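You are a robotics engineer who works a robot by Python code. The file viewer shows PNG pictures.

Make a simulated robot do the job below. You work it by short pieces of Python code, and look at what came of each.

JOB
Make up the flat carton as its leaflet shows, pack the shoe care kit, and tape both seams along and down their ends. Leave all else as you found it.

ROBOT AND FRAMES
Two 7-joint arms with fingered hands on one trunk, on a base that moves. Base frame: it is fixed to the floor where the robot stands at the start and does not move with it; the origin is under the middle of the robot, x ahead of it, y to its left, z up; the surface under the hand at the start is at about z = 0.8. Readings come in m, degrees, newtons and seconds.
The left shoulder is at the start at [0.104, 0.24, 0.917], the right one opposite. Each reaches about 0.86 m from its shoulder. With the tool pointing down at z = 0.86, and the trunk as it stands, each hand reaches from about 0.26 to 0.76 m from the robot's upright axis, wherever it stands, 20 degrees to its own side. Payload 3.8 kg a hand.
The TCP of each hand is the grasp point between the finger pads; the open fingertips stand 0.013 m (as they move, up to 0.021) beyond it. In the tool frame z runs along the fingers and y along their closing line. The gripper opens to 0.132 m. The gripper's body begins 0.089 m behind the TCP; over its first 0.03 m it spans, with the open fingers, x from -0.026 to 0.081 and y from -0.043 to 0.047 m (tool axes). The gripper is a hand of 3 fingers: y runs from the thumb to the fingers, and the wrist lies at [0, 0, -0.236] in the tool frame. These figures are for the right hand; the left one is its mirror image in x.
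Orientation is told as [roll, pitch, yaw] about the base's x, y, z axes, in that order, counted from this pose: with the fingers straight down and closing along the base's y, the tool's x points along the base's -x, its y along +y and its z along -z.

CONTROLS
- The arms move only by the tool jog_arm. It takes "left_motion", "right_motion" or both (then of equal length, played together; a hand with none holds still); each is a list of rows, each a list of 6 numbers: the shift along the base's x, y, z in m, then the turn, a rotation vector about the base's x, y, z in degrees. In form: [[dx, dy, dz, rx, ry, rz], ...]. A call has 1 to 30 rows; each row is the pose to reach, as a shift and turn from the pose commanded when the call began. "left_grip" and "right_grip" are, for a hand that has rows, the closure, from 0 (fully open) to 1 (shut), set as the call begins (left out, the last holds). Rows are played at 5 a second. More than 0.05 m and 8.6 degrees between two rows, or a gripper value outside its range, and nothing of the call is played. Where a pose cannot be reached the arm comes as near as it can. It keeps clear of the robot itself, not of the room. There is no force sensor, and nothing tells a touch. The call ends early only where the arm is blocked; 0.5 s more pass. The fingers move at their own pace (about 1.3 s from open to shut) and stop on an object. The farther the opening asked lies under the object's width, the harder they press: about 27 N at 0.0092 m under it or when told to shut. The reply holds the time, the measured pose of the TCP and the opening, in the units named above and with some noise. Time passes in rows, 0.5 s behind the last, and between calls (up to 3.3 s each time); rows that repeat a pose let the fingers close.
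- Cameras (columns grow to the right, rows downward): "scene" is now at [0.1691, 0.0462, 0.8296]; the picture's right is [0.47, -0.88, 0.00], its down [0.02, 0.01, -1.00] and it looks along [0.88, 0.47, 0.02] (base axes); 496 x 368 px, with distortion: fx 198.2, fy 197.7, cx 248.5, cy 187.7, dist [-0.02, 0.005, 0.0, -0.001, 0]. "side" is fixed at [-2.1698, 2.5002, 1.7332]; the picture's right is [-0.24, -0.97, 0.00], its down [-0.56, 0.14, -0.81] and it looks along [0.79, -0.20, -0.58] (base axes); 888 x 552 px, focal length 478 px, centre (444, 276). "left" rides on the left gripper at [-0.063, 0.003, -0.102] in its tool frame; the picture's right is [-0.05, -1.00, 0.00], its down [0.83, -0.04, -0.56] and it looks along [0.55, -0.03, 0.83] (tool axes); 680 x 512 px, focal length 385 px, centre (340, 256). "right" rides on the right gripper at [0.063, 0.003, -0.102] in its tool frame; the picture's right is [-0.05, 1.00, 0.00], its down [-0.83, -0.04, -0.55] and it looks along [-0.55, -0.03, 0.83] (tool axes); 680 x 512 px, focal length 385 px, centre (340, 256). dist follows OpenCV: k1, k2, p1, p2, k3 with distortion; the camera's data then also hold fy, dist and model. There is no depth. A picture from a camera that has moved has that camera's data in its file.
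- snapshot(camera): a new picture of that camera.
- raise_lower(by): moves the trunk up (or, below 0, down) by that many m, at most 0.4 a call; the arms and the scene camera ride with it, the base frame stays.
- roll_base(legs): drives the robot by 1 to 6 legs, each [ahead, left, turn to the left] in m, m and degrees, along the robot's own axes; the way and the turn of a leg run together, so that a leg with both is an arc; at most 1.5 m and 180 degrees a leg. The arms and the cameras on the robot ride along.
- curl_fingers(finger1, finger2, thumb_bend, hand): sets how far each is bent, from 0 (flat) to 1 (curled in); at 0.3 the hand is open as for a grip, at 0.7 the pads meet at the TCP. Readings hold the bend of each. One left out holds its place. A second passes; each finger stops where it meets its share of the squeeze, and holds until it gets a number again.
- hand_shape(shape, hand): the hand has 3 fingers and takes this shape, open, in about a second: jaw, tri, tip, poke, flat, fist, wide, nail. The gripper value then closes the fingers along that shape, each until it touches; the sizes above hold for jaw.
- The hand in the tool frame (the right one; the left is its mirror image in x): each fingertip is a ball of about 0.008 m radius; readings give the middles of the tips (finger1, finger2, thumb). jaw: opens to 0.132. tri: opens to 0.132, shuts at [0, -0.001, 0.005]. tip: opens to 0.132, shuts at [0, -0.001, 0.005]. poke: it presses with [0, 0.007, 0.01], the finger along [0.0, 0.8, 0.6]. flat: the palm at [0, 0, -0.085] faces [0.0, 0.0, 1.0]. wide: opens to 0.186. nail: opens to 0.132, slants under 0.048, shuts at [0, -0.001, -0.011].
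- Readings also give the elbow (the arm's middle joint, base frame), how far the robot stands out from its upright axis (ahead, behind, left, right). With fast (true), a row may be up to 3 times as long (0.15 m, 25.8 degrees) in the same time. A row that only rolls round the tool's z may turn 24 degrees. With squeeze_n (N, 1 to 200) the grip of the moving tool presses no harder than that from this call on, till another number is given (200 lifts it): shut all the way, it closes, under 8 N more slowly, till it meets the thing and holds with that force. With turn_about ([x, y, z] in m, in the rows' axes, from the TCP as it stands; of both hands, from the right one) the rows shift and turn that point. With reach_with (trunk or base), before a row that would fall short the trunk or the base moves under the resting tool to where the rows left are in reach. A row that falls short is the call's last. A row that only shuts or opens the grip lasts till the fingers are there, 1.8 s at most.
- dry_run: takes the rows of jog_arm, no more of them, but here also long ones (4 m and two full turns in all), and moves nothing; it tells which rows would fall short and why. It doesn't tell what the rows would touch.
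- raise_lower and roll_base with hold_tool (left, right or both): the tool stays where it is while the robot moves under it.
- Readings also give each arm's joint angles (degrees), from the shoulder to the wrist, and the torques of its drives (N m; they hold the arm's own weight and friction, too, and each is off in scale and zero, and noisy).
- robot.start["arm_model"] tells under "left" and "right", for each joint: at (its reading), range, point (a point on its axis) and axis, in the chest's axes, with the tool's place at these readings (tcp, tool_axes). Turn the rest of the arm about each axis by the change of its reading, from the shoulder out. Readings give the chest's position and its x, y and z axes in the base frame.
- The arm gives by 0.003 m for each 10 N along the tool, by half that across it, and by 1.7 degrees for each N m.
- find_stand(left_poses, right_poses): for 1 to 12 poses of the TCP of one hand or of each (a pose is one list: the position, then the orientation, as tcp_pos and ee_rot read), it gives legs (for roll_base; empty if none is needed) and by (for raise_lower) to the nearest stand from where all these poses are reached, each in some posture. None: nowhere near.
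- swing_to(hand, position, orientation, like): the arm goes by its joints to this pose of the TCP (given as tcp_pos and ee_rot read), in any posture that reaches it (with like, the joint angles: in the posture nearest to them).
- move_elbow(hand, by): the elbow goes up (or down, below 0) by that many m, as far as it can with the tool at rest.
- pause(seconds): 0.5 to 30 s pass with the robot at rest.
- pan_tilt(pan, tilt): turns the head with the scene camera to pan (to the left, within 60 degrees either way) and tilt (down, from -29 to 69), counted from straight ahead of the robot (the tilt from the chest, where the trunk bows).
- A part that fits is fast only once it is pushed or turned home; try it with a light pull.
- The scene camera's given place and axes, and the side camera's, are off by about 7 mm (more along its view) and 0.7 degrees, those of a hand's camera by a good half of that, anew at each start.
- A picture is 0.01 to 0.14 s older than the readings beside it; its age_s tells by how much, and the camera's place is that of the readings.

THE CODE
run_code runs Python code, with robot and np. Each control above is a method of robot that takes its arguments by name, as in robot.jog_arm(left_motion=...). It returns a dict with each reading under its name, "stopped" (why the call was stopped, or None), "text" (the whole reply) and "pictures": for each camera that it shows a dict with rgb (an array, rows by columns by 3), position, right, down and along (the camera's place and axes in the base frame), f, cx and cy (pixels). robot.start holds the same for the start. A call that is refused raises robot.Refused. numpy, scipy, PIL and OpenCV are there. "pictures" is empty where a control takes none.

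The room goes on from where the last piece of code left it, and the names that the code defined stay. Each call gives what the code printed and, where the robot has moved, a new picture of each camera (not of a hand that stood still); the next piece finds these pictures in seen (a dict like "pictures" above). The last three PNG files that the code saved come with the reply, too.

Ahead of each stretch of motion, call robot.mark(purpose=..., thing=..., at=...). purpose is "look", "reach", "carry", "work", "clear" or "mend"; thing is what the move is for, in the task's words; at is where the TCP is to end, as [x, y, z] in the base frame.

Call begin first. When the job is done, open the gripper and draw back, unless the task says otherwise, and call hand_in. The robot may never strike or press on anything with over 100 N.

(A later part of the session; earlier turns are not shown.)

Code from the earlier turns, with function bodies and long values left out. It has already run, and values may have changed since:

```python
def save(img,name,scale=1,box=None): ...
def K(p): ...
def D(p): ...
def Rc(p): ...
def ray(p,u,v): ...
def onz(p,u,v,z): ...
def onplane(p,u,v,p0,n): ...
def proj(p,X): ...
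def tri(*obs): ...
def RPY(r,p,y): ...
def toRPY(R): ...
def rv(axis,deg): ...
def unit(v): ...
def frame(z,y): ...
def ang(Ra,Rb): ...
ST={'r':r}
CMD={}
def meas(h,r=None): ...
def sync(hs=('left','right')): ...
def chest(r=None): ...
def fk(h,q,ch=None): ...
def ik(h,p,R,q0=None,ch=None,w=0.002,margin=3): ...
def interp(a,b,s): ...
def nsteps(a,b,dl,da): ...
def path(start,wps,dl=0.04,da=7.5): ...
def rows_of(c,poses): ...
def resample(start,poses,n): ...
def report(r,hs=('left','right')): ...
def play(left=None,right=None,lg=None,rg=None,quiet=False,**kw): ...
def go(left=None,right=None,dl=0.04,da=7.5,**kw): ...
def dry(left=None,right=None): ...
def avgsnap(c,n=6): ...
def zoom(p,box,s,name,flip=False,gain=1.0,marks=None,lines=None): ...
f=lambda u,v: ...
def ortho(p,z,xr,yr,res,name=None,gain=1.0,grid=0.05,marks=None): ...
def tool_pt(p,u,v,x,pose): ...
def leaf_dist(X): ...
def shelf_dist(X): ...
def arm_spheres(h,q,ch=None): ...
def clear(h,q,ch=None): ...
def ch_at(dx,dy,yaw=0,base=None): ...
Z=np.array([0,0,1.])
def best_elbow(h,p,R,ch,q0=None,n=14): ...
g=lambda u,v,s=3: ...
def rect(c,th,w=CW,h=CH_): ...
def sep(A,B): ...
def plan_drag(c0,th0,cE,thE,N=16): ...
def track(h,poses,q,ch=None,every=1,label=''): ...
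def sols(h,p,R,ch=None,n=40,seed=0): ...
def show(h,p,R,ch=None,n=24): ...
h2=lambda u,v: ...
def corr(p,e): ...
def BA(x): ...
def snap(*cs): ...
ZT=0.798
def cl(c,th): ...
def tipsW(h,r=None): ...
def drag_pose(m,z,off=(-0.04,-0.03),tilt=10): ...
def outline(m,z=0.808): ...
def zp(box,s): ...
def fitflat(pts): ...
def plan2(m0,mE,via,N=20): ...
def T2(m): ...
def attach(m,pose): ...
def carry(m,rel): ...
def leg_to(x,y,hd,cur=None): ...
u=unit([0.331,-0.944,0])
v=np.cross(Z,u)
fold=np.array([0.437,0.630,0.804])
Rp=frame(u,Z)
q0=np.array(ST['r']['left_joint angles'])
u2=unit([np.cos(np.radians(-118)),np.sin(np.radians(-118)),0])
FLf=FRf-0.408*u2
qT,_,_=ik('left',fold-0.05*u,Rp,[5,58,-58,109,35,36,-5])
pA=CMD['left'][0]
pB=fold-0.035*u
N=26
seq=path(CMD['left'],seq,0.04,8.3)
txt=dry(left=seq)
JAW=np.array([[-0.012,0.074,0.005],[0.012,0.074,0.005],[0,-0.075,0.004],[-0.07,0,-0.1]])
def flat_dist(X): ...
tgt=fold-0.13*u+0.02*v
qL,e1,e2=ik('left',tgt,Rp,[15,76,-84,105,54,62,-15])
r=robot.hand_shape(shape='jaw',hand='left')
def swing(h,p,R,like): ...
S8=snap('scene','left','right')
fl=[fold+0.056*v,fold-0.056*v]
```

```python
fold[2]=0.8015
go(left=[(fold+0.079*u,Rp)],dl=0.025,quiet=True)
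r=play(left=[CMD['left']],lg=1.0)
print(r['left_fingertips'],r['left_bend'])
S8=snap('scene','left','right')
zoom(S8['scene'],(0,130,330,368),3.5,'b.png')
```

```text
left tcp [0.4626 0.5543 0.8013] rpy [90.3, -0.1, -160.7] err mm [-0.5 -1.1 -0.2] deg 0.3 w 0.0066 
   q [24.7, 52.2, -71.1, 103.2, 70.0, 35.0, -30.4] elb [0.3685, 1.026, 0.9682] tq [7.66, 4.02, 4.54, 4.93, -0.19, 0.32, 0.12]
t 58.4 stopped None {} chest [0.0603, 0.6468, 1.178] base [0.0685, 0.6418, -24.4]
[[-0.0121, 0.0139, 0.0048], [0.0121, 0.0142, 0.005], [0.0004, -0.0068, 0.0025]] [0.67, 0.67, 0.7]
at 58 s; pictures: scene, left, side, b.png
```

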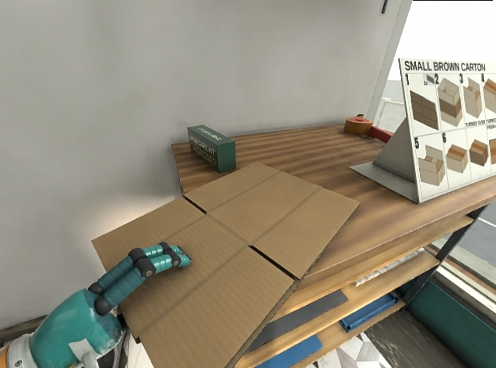

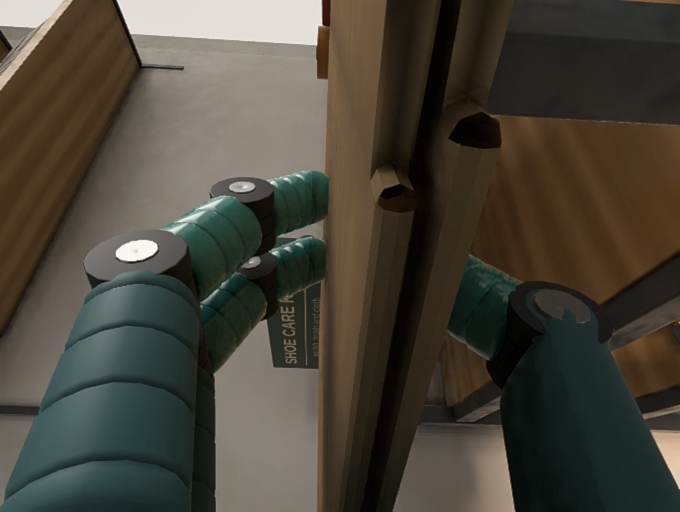

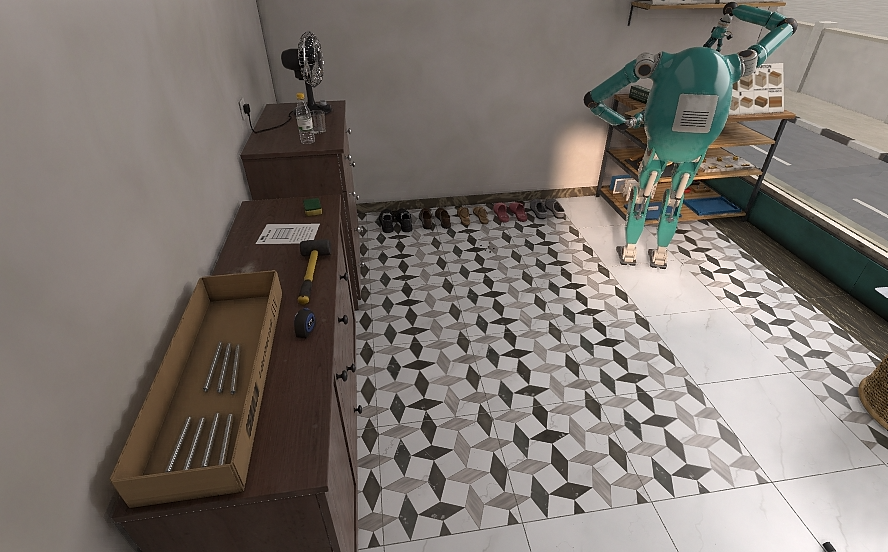

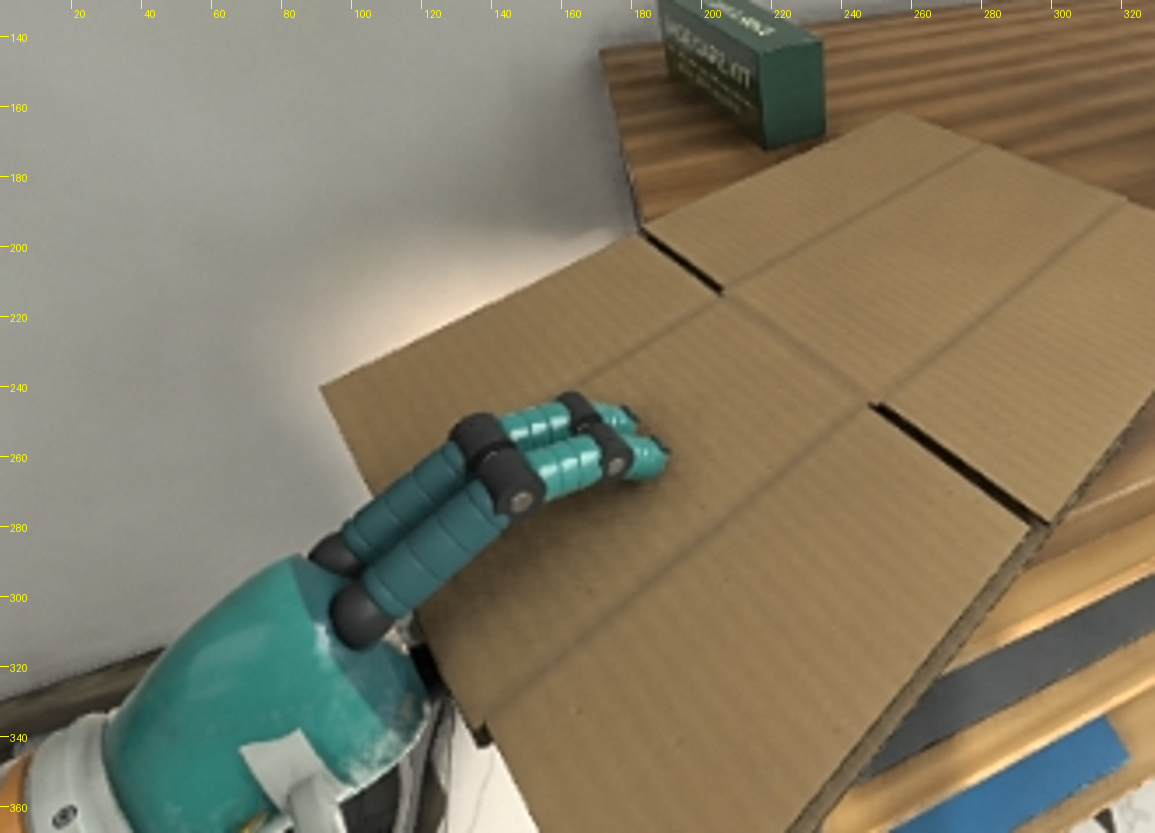

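```python
pA,RA=CMD['left']; pB=FLf+0.079*u2; thA=np.degrees(np.arctan2(u[1],u[0])); seq=[(pA+[0,0,0.008],RA),(pA+[0,0,0.025],RA)]
N=18
for i in range(1,N+1):
    s=i/N; rho=90*min(1,s/0.85); sy=s*s*(3-2*s); th=thA+(-118-thA)*sy
    R=rv(Z,th-thA)@rv(u,rho)@RA
    z=ZT+0.145*np.sin(np.radians(rho))+0.03+0.012*np.sin(np.pi*s)-0.018*max(0,(s-0.7)/0.3)
    seq.append((np.r_[(pA+(pB-pA)*sy)[:2],z],R))
print(seq[-1][0],seq[-1][1], 'far side goes to',rv(u,90)@v)
txt=dry(left=seq); print(txt)
if txt.startswith('every'):
    robot.mark(purpose='carry',thing='flat carton',at=[float(x) for x in seq[-1][0]])
    play(left=seq)
    S8=snap('scene','left','right'); save(S8['scene'],'a.png',3); save(S8['right']['rgb'][::-1,::-1],'b.png',2)
```

```text
[0.6095 0.5355 0.955 ] [[ 0.     -0.8829 -0.4695]
 [-0.      0.4695 -0.8829]
 [ 1.      0.      0.    ]] far side goes to [0. 0. 1.]
every row is in reach
left fingertips at the last pose, as now bent (base frame): [[0.595, 0.538, 0.943], [0.595, 0.538, 0.967], [0.614, 0.53, 0.955]]
left tcp [0.6092 0.5365 0.956 ] rpy [-89.4, 89.9, -27.6] err mm [-0.3  1.   1. ] deg 0.2 w 0.0063 
   q [70.0, 50.1, -85.3, 53.6, 11.0, 78.1, -29.9] elb [0.5052, 0.8979, 1.0967] tq [21.8, 4.68, 7.48, 0.14, 0.55, 0.51, 0.13]
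t 63.0 stopped None {} chest [0.0607, 0.6481, 1.1791] base [0.0685, 0.6419, -24.4]
at 63 s; pictures: scene, left, side, a.png, b.png
```

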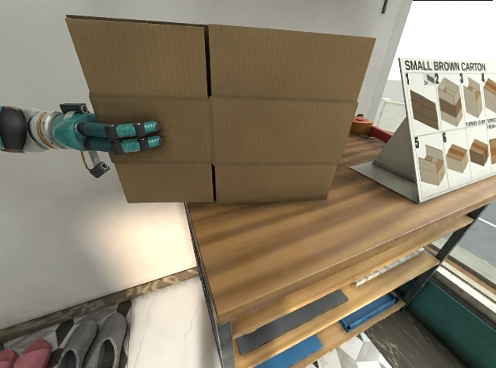

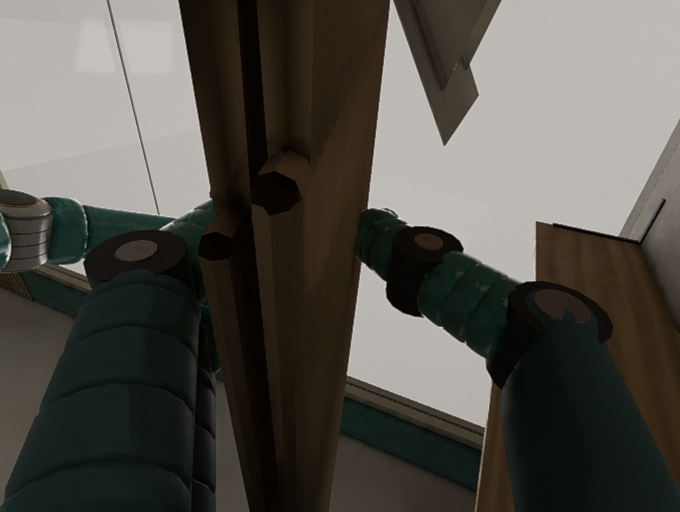

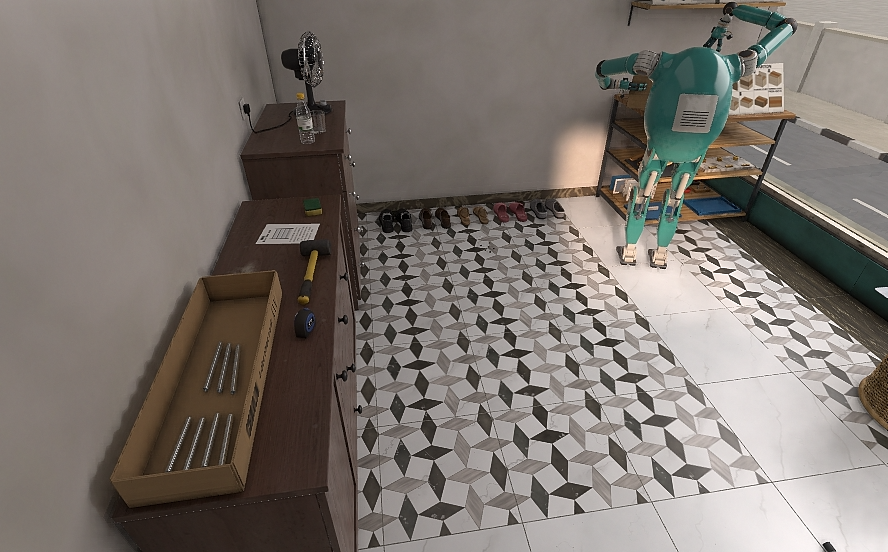

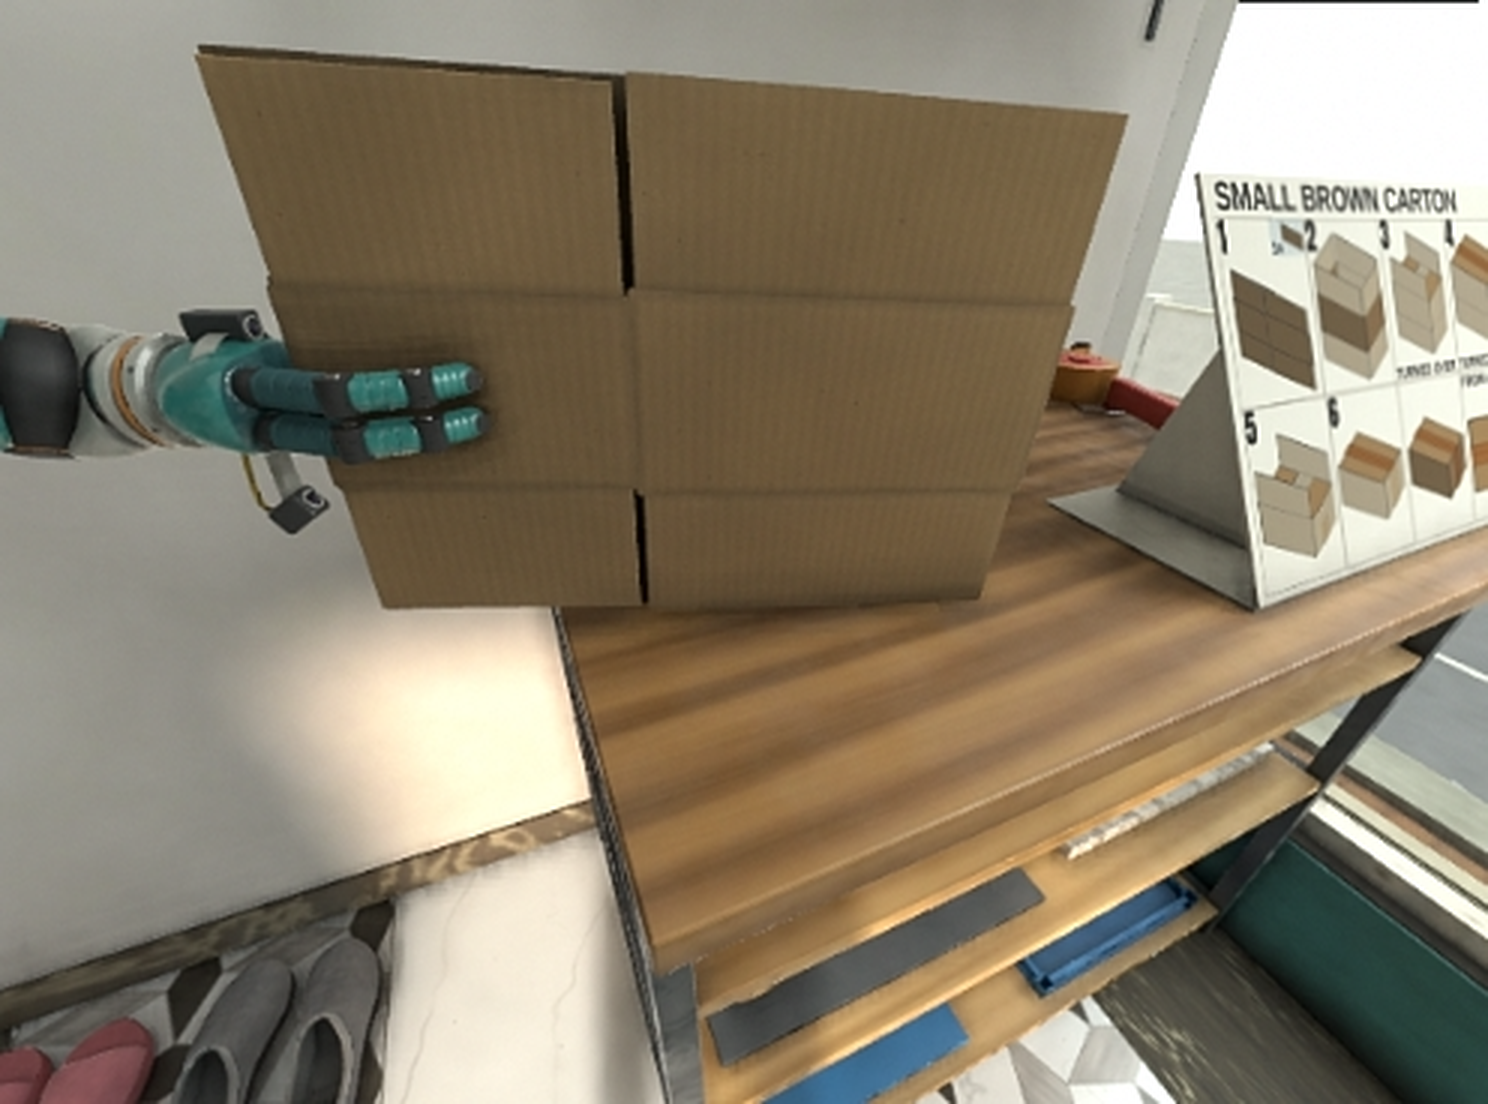

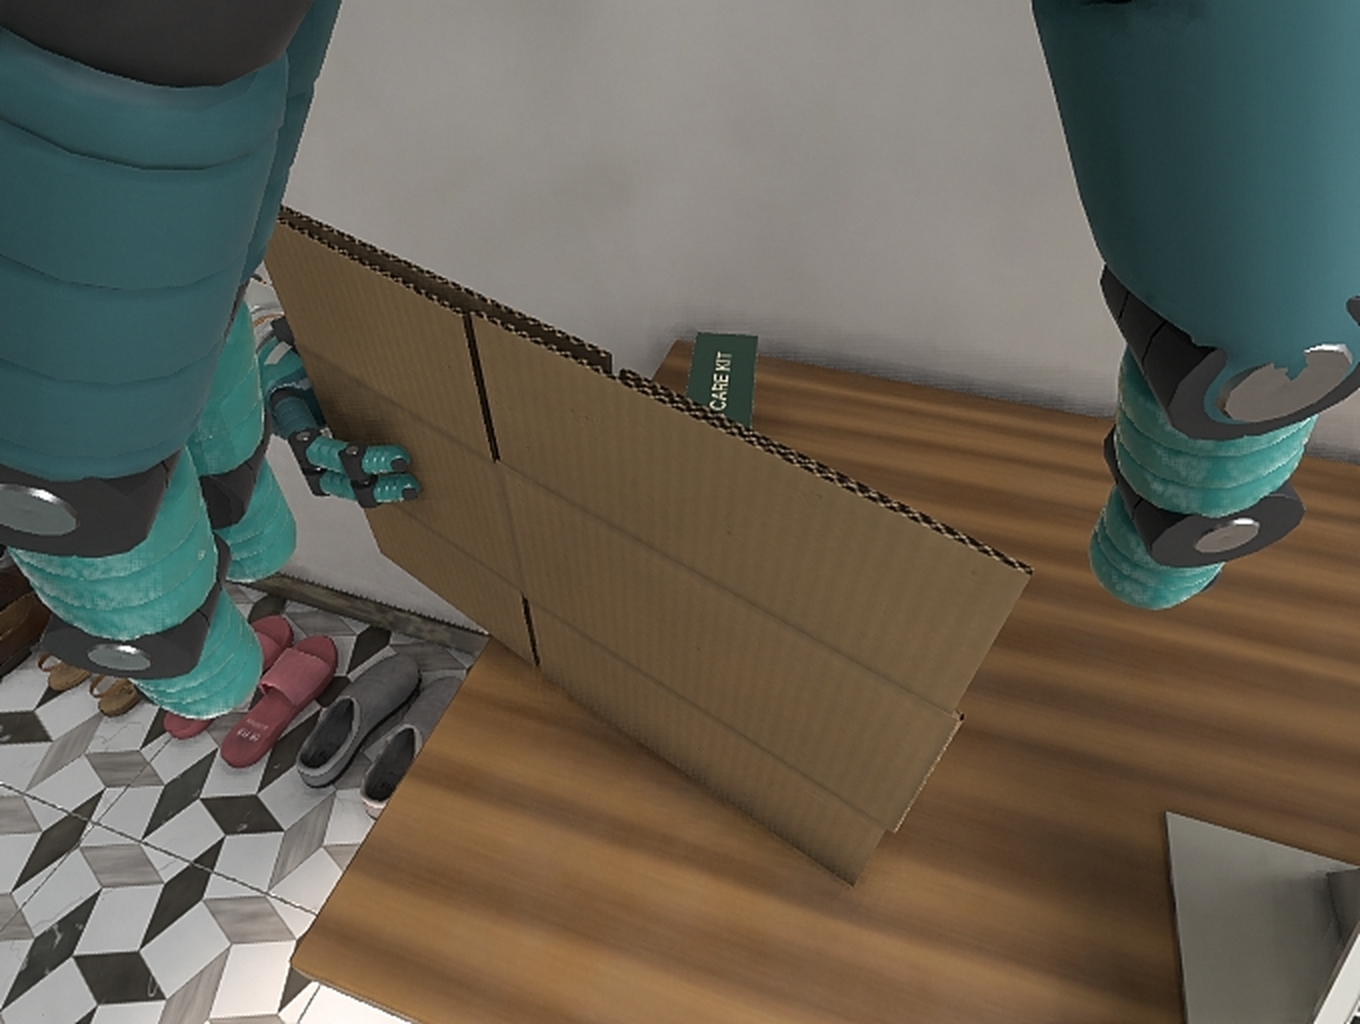

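```python
ps,pr=S8['scene'],S8['right']; Pt={}
for n,s_,r_ in [('TR',(1127,115),(1031,573)),('nRt',(1074,306),(961,717)),('nRb',(1012,492),(896,833)),('BR',(979,598),(853,885)),('slotT',(629,291),(497,461)),('slotB',(639,491),(525,596)),('slotBe',(645,602),(537,667)),('BL',(383,606),(381,551)),('slotTe',(626,73),(472,316))]:
    Pt[n]=tri((ps,*g(*s_)),(pr,*f(*r_))); print(n,Pt[n])
pl_,Rl_=meas('left')
for n in Pt: print(n,Rl_.T@(Pt[n][0]-pl_))
```

```text
TR (array([0.4798, 0.2291, 1.0818]), [0.0017, 0.0017])
nRt (array([0.4808, 0.2285, 0.997 ]), [0.0017, 0.0017])
nRb (array([0.4852, 0.2313, 0.8827]), [0.003, 0.003])
BR (array([0.4858, 0.2388, 0.8013]), [0.001, 0.001])
slotT (array([0.5659, 0.4537, 1.0054]), [0.0008, 0.0008])
slotB (array([0.5685, 0.4568, 0.8957]), [0.0014, 0.0014])
slotBe (array([0.5697, 0.4603, 0.8158]), [0.0005, 0.0005])
BL (array([0.6373, 0.6143, 0.8191]), [0.0002, 0.0002])
slotTe (array([0.5618, 0.448 , 1.0903]), [0.001, 0.001])
TR [ 0.1257 -0.0314  0.3321]
nRt [ 0.0409 -0.0325  0.3321]
nRb [-0.0733 -0.0348  0.3276]
BR [-0.1547 -0.0316  0.3207]
slotT [ 0.0494 -0.0011  0.0935]
slotB [-0.0603 -0.0017  0.0894]
slotBe [-0.1402 -0.001   0.0858]
BL [-0.1368  0.0123 -0.0818]
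slotTe [ 0.1343 -0.0003  0.1004]
at 63 s; pictures: none, as the robot has not moved
```

```python
u2=unit([np.cos(np.radians(-117.5)),np.sin(np.radians(-117.5)),0]); n2=np.cross(Z,u2)
FLf=np.array([0.641,0.614,0.94]); FRf=FLf+0.408*u2; print(FRf)
Rr=frame(-u2,np.cross(-u2,Z)); preR=FRf+0.035*u2-0.0*n2
qR0=np.array(ST['r']['right_joint angles']); JAWR=JAW*[-1,1,1]
def upright_dist(X):
    d=X-FRf; a=np.maximum(d@u2,0); b=np.maximum(d[:,2]-0.15,0); return np.sqrt(a*a+b*b+(d@n2)**2)
for like in ([45,55,-40,70,145,-75,-10],[38,40,-15,70,120,-90,5]):
    qR,e1,e2=ik('right',preR,Rr,like); print(np.round(qR),e1,e2)
    for s in np.linspace(0,1,9):
        q=qR0*(1-s)+qR*s; a=fk('right',q); T_=a[0]+JAWR@a[1].T
        print('  ',np.round(a[0],2),np.round(a[1][:,2],2),clear('right',q),'carton',round(upright_dist(T_).min(),3),'tipleaf',round(leaf_dist(T_).min(),3))
mid=interp(CMD['right'],(preR,Rr),0.6); print(ang(CMD['right'][1],Rr),mid[1][:,2],mid[1][:,0])
print(dry(right=[(np.array([0.35,0.2,1.08]),mid[1]),(preR,Rr),(FRf-0.08*u2,Rr),(FRf-0.14*u2,Rr)]))
```

```text
[0.4526 0.2521 0.94  ]
[ 43.  51. -34.  56. 155. -85. -13.] 0.0035745669169239725 0.001996251160184723
   [0.38 0.31 1.17] [ 0.19  0.05 -0.98] {'leaf': 0.31, 'shelf': 0.344, 'table': 0.422} carton 0.09 tipleaf 0.239
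   [0.4  0.32 1.15] [ 0.11  0.23 -0.97] {'leaf': 0.281, 'shelf': 0.322, 'table': 0.397} carton 0.059 tipleaf 0.232
   [0.41 0.33 1.12] [ 0.04  0.42 -0.91] {'leaf': 0.249, 'shelf': 0.293, 'table': 0.368} carton 0.052 tipleaf 0.233
   [0.42 0.33 1.1 ] [ 0.01  0.59 -0.8 ] {'leaf': 0.214, 'shelf': 0.274, 'table': 0.336} carton 0.061 tipleaf 0.237
   [0.43 0.33 1.08] [ 0.02  0.75 -0.66] {'leaf': 0.163, 'shelf': 0.275, 'table': 0.299} carton 0.037 tipleaf 0.243
   [0.44 0.31 1.05] [ 0.07  0.87 -0.49] {'leaf': 0.104, 'shelf': 0.301, 'table': 0.257} carton 0.011 tipleaf 0.245
   [0.45 0.29 1.02] [ 0.16  0.93 -0.32] {'leaf': 0.068, 'shelf': 0.353, 'table': 0.208} carton 0.029 tipleaf 0.207
   [0.45 0.26 0.99] [ 0.3   0.94 -0.14] {'leaf': 0.046, 'shelf': 0.412, 'table': 0.154} carton 0.058 tipleaf 0.158
   [0.44 0.22 0.94] [ 0.46  0.89 -0.  ] {'leaf': 0.031, 'shelf': 0.461, 'table': 0.09} carton 0.08 tipleaf 0.113
[ 39.  39.  -6.  55. 129. -93.  -3.] 0.003333357557182876 0.001708175773149186
   [0.38 0.31 1.17] [ 0.19  0.05 -0.98] {'leaf': 0.31, 'shelf': 0.344, 'table': 0.422} carton 0.09 tipleaf 0.239
   [0.41 0.33 1.16] [ 0.15  0.2  -0.97] {'leaf': 0.29, 'shelf': 0.319, 'table': 0.408} carton 0.062 tipleaf 0.233
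   [0.43 0.34 1.14] [ 0.12  0.37 -0.92] {'leaf': 0.265, 'shelf': 0.295, 'table': 0.389} carton 0.04 tipleaf 0.234
   [0.44 0.34 1.13] [ 0.1   0.54 -0.84] {'leaf': 0.233, 'shelf': 0.271, 'table': 0.364} carton 0.039 tipleaf 0.237
   [0.46 0.33 1.11] [ 0.1   0.69 -0.71] {'leaf': 0.19, 'shelf': 0.261, 'table': 0.331} carton 0.046 tipleaf 0.241
   [0.47 0.32 1.08] [ 0.13  0.82 -0.55] {'leaf': 0.128, 'shelf': 0.277, 'table': 0.288} carton 0.039 tipleaf 0.241
   [0.47 0.29 1.04] [ 0.2   0.91 -0.37] {'leaf': 0.075, 'shelf': 0.327, 'table': 0.233} carton 0.043 tipleaf 0.212
   [0.46 0.26 1.  ] [ 0.32  0.93 -0.17] {'leaf': 0.046, 'shelf': 0.397, 'table': 0.168} carton 0.066 tipleaf 0.16
   [0.44 0.22 0.94] [ 0.46  0.89 -0.  ] {'leaf': 0.031, 'shelf': 0.461, 'table': 0.09} carton 0.08 tipleaf 0.113
151.76286097981577 [-0.0129  0.867  -0.4982] [-0.631   0.3794  0.6767]
every row is in reach
right fingertips at the last pose, as now bent (base frame): [[0.586, 0.346, 0.953], [0.586, 0.346, 0.929], [0.453, 0.414, 0.941]]
at 63 s; pictures: scene, side
```

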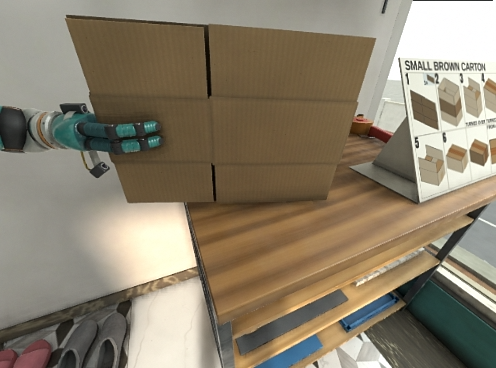

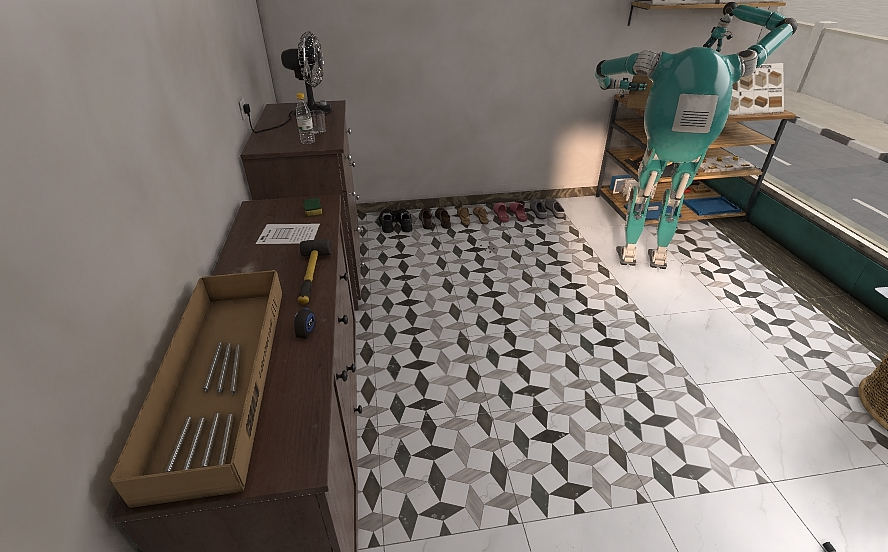

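```python
pA,RA=CMD['left']; piv=np.array([0.641,0.614,0.955]); Rz=rv(Z,-6.0)
Lend=(piv+Rz@(pA-piv),Rz@RA); Lend2=(Lend[0]+[0,0,-0.0175],Lend[1])
sR=path(CMD['right'],[(np.array([0.35,0.2,1.08]),mid[1]),(preR,Rr)],0.04,7.5)
_=track('right',sR,qR0,every=5)
sL=resample(CMD['left'],[Lend,Lend2],len(sR))
robot.mark(purpose='reach',thing='flat carton',at=[float(x) for x in preR])
play(left=sL,right=sR,rg=0.55)
S9=snap('scene','left','right'); print(clear('right',ST['r']['right_joint angles']))
fl=[FRf-0.056*Z,FRf+0.056*Z]
zoom(S9['scene'],(0,0,496,368),3,'a.png',lines=[fl]); zoom(S9['right'],(0,0,680,512),2,'b.png',lines=[fl])
```

```text
0 [114.  74. -74. 105. 117. -90. -68.] 0.0 0.0 {'leaf': 0.294, 'shelf': 0.34, 'table': 0.413} elb [0.1  0.14 1.33]
 5 [104.  76. -78.  89. 134. -94. -64.] 0.0 0.0 {'leaf': 0.217, 'shelf': 0.304, 'table': 0.369} elb [0.09 0.12 1.29]
 10 [ 92.  77. -82.  73. 152. -98. -58.] 0.0 0.0 {'leaf': 0.158, 'shelf': 0.32, 'table': 0.309} elb [0.08 0.11 1.25]
 15 [ 68.  69. -65.  62. 161. -98. -40.] 0.0 0.0 {'leaf': 0.1, 'shelf': 0.39, 'table': 0.217} elb [0.08 0.1  1.16]
 20 [ 49.  56. -45.  56. 161. -87. -20.] 0.0 0.0 {'leaf': 0.04, 'shelf': 0.452, 'table': 0.113} elb [0.08 0.13 1.05]
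 21 [ 46.  54. -42.  56. 161. -83. -17.] 0.0 0.0 {'leaf': 0.031, 'shelf': 0.461, 'table': 0.09} elb [0.07 0.14 1.03]
left tcp [0.6013 0.5399 0.9414] rpy [-167.9, 89.6, -112.1] err mm [-0.1  0.7  3.9] deg 0.4 w 0.0069 
   q [70.1, 43.3, -86.0, 41.1, 8.5, 89.3, -29.0] elb [0.5041, 0.8625, 1.0804] tq [17.76, 3.09, 3.45, 0.18, -0.49, -0.46, 0.09]
right tcp [0.4389 0.221  0.9417] rpy [-59.8, 89.8, -177.4] err mm [ 2.5 -0.1  1.7] deg 0.2 w 0.0597 
   q [47.0, 55.3, -46.5, 56.0, 164.9, -82.2, -18.5] elb [0.072, 0.1294, 1.043] tq [11.53, 10.47, 5.63, 1.87, 0.71, -0.21, 0.03]
t 67.9 stopped None {} chest [0.0605, 0.6484, 1.179] base [0.0685, 0.6419, -24.4]
{'leaf': 0.032, 'shelf': 0.46, 'table': 0.091}
at 68 s; pictures: scene, right, left, side, a.png, b.png
```

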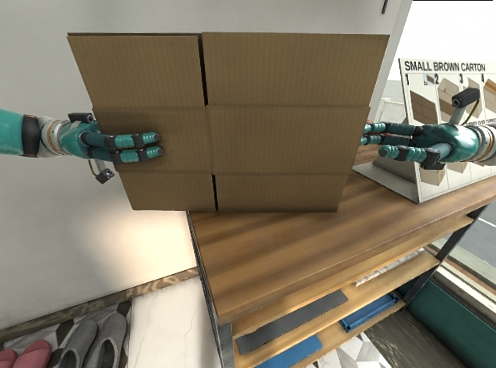

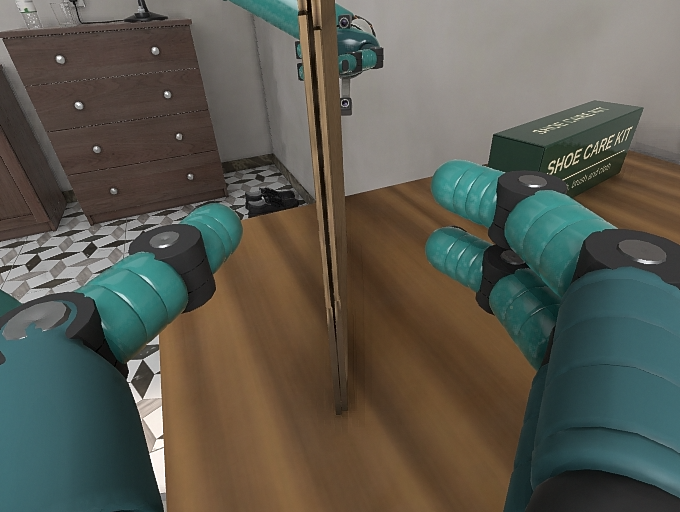

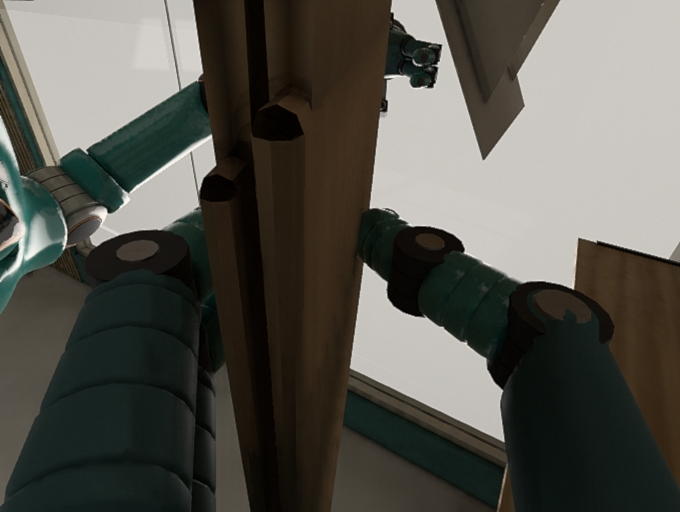

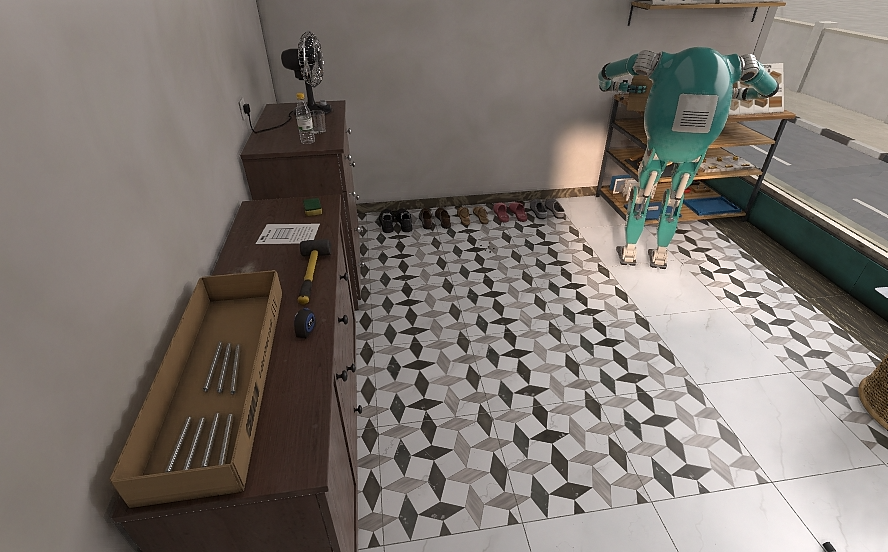

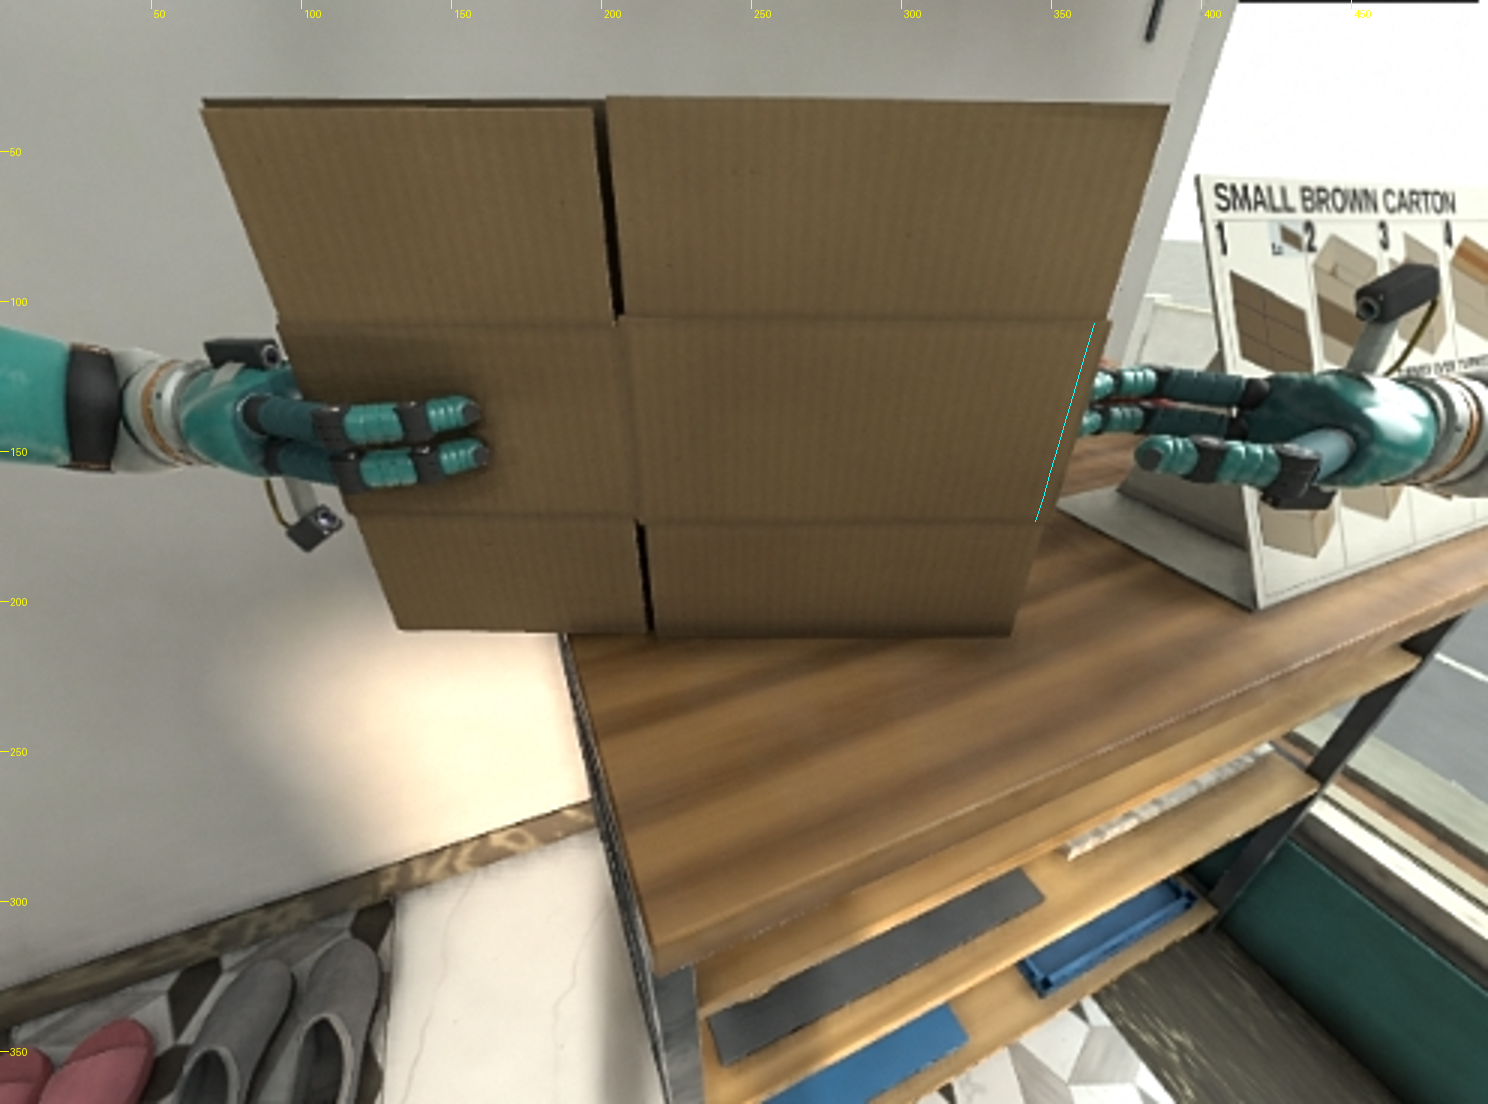

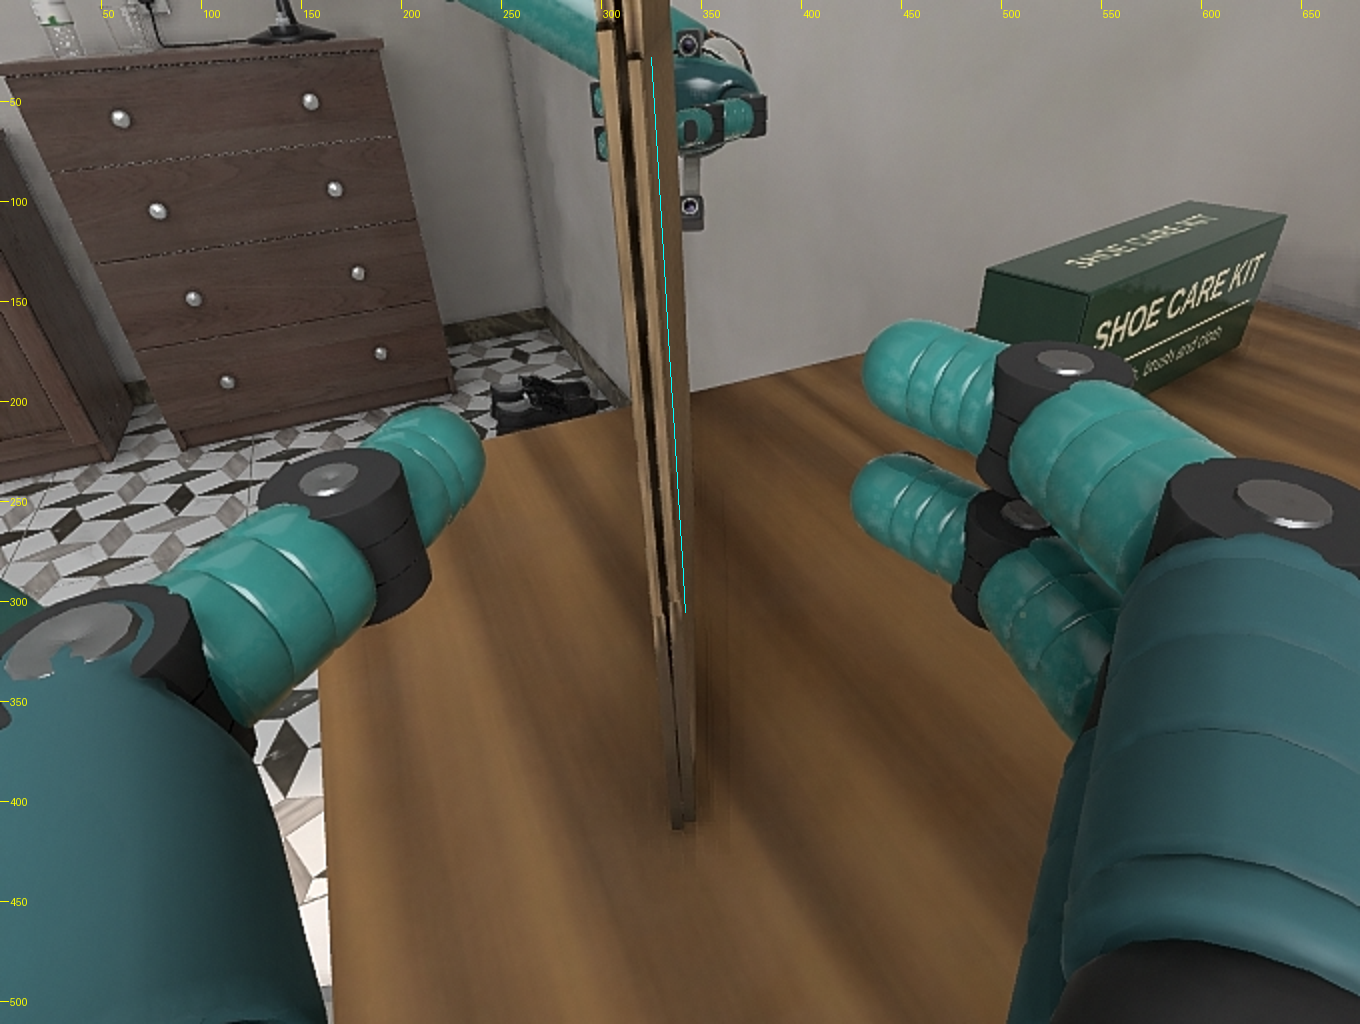

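```python
ps,pr=S9['scene'],S9['right']
A1=tri((ps,*g(1109,319)),(pr,301,14)); A2=tri((ps,*g(1047,521)),(pr,328.5,307)); A3=tri((ps,*g(1010,637)),(pr,338,413)); print(A1,A2,A3)
FRf=np.r_[(A1[0][:2]+A2[0][:2])/2,0.94]+0.0025*n2
pl_,Rl_=meas('left'); FLf=pl_+Rl_@np.array([0,0.009,-0.0785]); FLf[2]=0.94
print(FRf,FLf,np.linalg.norm(FRf-FLf)); u2=unit(FRf-FLf); n2=np.cross(Z,u2); print(np.degrees(np.arctan2(u2[1],u2[0])))
Rr=frame(-u2,np.cross(-u2,Z)); Rl=frame(u2,-n2)
robot.mark(purpose='reach',thing='flat carton',at=[float(x) for x in FRf-0.08*u2])
go(left=[(CMD['left'][0]+[0,0,0.003],CMD['left'][1])],right=[(FRf-0.078*u2,Rr)],rg=0.61,dl=0.02)
print(clear('right',ST['r']['right_joint angles']))
S9=snap('scene','left','right'); zoom(S9['scene'],(300,40,496,230),6,'a.png')
```

```text
(array([0.4452, 0.2525, 0.9995]), [0.0006, 0.0006]) (array([0.4455, 0.2516, 0.8871]), [0.0002, 0.0002]) (array([0.4457, 0.2539, 0.8019]), [0.0007, 0.0007])
[0.4476 0.2509 0.94  ] [0.638  0.6099 0.94  ] 0.40632882891728717
-117.943223223166
left tcp [0.6009 0.54   0.9416] rpy [-179.7, 89.8, -123.8] err mm [-0.5  0.8  1.1] deg 0.2 w 0.0069 
   q [70.3, 43.9, -86.0, 42.2, 8.4, 88.7, -29.0] elb [0.5045, 0.8658, 1.0819] tq [19.96, 4.24, 5.08, 0.2, 0.01, 0.04, 0.06]
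right tcp [0.4855 0.3199 0.9417] rpy [8.5, 90.0, -109.4] err mm [1.4 0.1 1.7] deg 0.0 w 0.0514 
   q [39.6, 41.2, -25.8, 70.2, 139.9, -70.5, -3.2] elb [0.0844, 0.176, 0.9805] tq [11.95, 8.29, 5.45, 4.21, 0.88, 0.03, -0.01]
t 69.5 stopped None {} chest [0.061, 0.6473, 1.179] base [0.0685, 0.6418, -24.4]
{'leaf': 0.035, 'shelf': 0.432, 'table': 0.093}
at 69 s; pictures: scene, right, left, side, a.png
```

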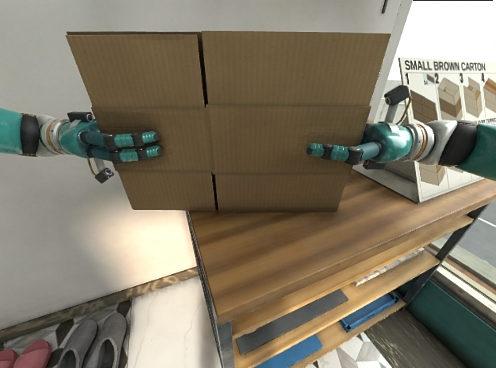

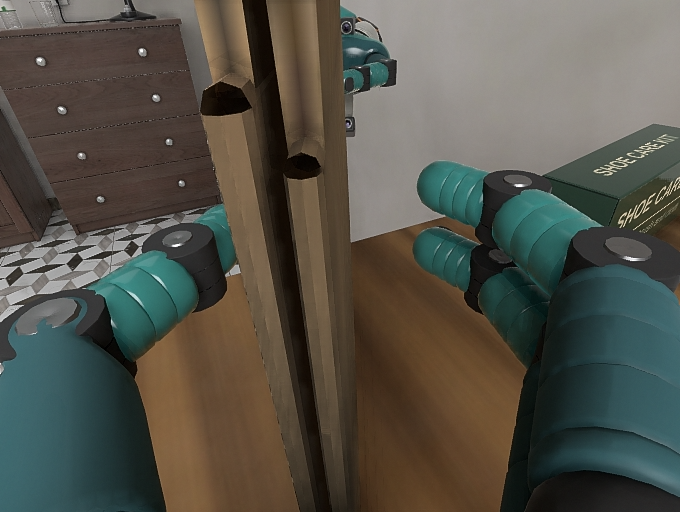

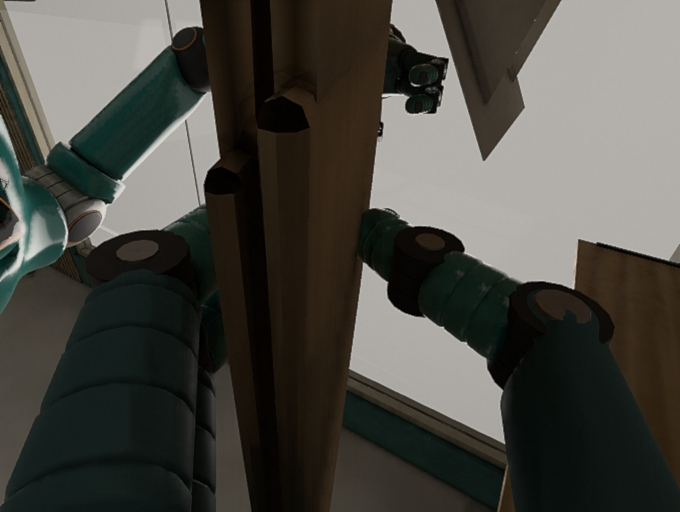

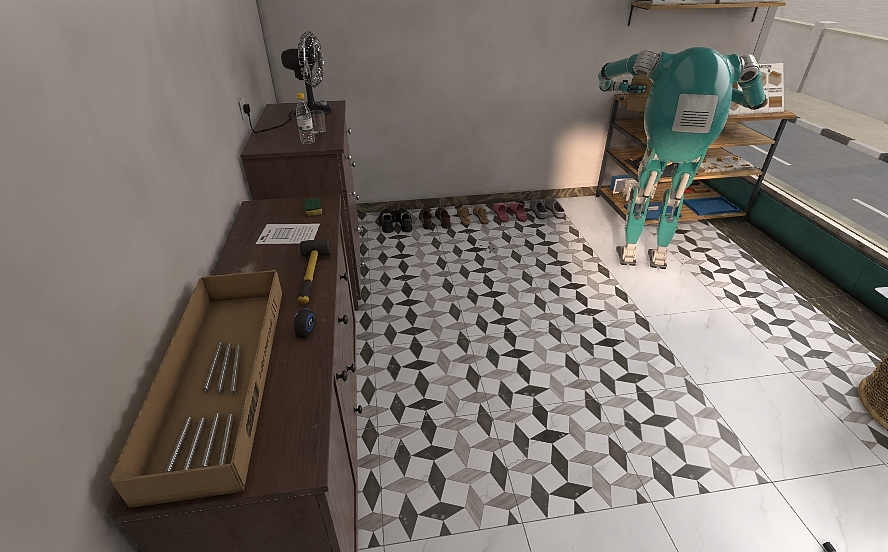

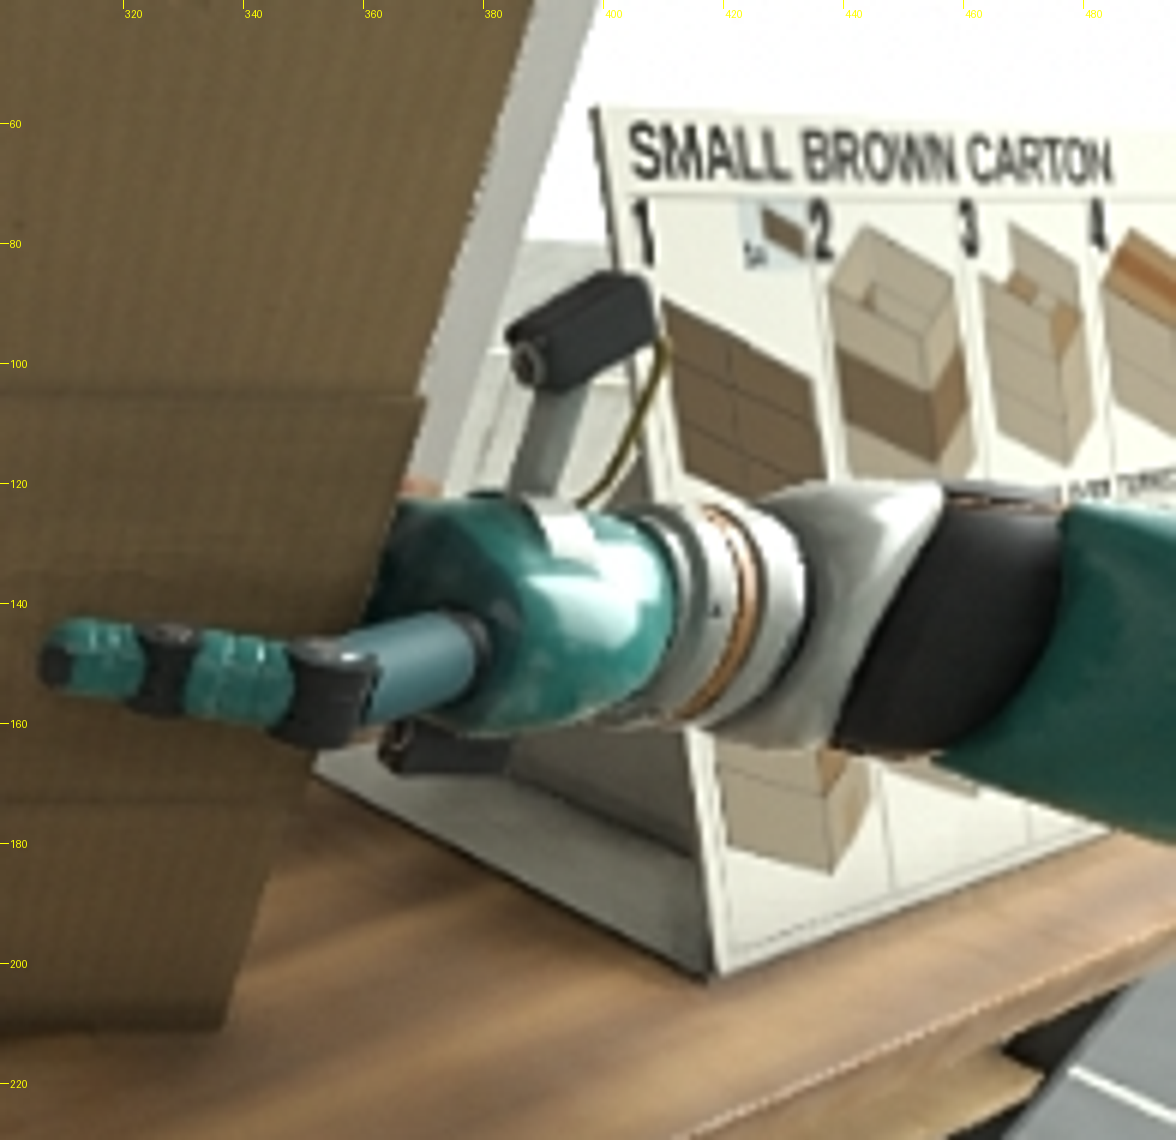

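```python
def squeeze_pose(dL,dR): return (FLf+(0.085+dL)*u2,Rl),(FRf-(0.085+dR)*u2,Rr)
robot.mark(purpose='work',thing='flat carton',at=[float(x) for x in squeeze_pose(0.1,0)[0][0]])
a,b=squeeze_pose(0.0,0.0); a2,b2=squeeze_pose(0.005,0.004)
sL=[interp(CMD['left'],a,0.1),interp(CMD['left'],a,0.6),a,interp(a,a2,0.5),a2]; sR=[interp(CMD['right'],b,0.5),b,b,interp(b,b2,0.5),b2]
r=play(left=sL,right=sR,lg=0.6)
S9=snap('scene','left','right'); save(S9['scene'],'a.png',2.5)
```

```text
left tcp [0.596  0.5317 0.94  ] rpy [-91.7, 90.0, -29.6] err mm [0.2 1.3 0. ] deg 0.0 w 0.0524 
   q [68.1, 50.1, -84.3, 56.4, 10.2, 75.5, -31.2] elb [0.5019, 0.9011, 1.0885] tq [21.68, 3.7, 7.76, 0.81, 0.53, 0.49, 0.09]
right tcp [0.4894 0.3282 0.9421] rpy [36.4, 89.9, -81.6] err mm [ 0.1 -1.4  2.1] deg 0.1 w 0.0514 
   q [39.8, 40.4, -26.2, 70.9, 139.3, -69.3, -2.9] elb [0.0875, 0.1777, 0.9756] tq [12.13, 7.15, 5.24, 4.22, 0.9, -0.05, -0.04]
t 70.9 stopped None {} chest [0.0613, 0.6472, 1.179] base [0.0685, 0.6419, -24.4]
at 71 s; pictures: scene, right, left, side, a.png
```

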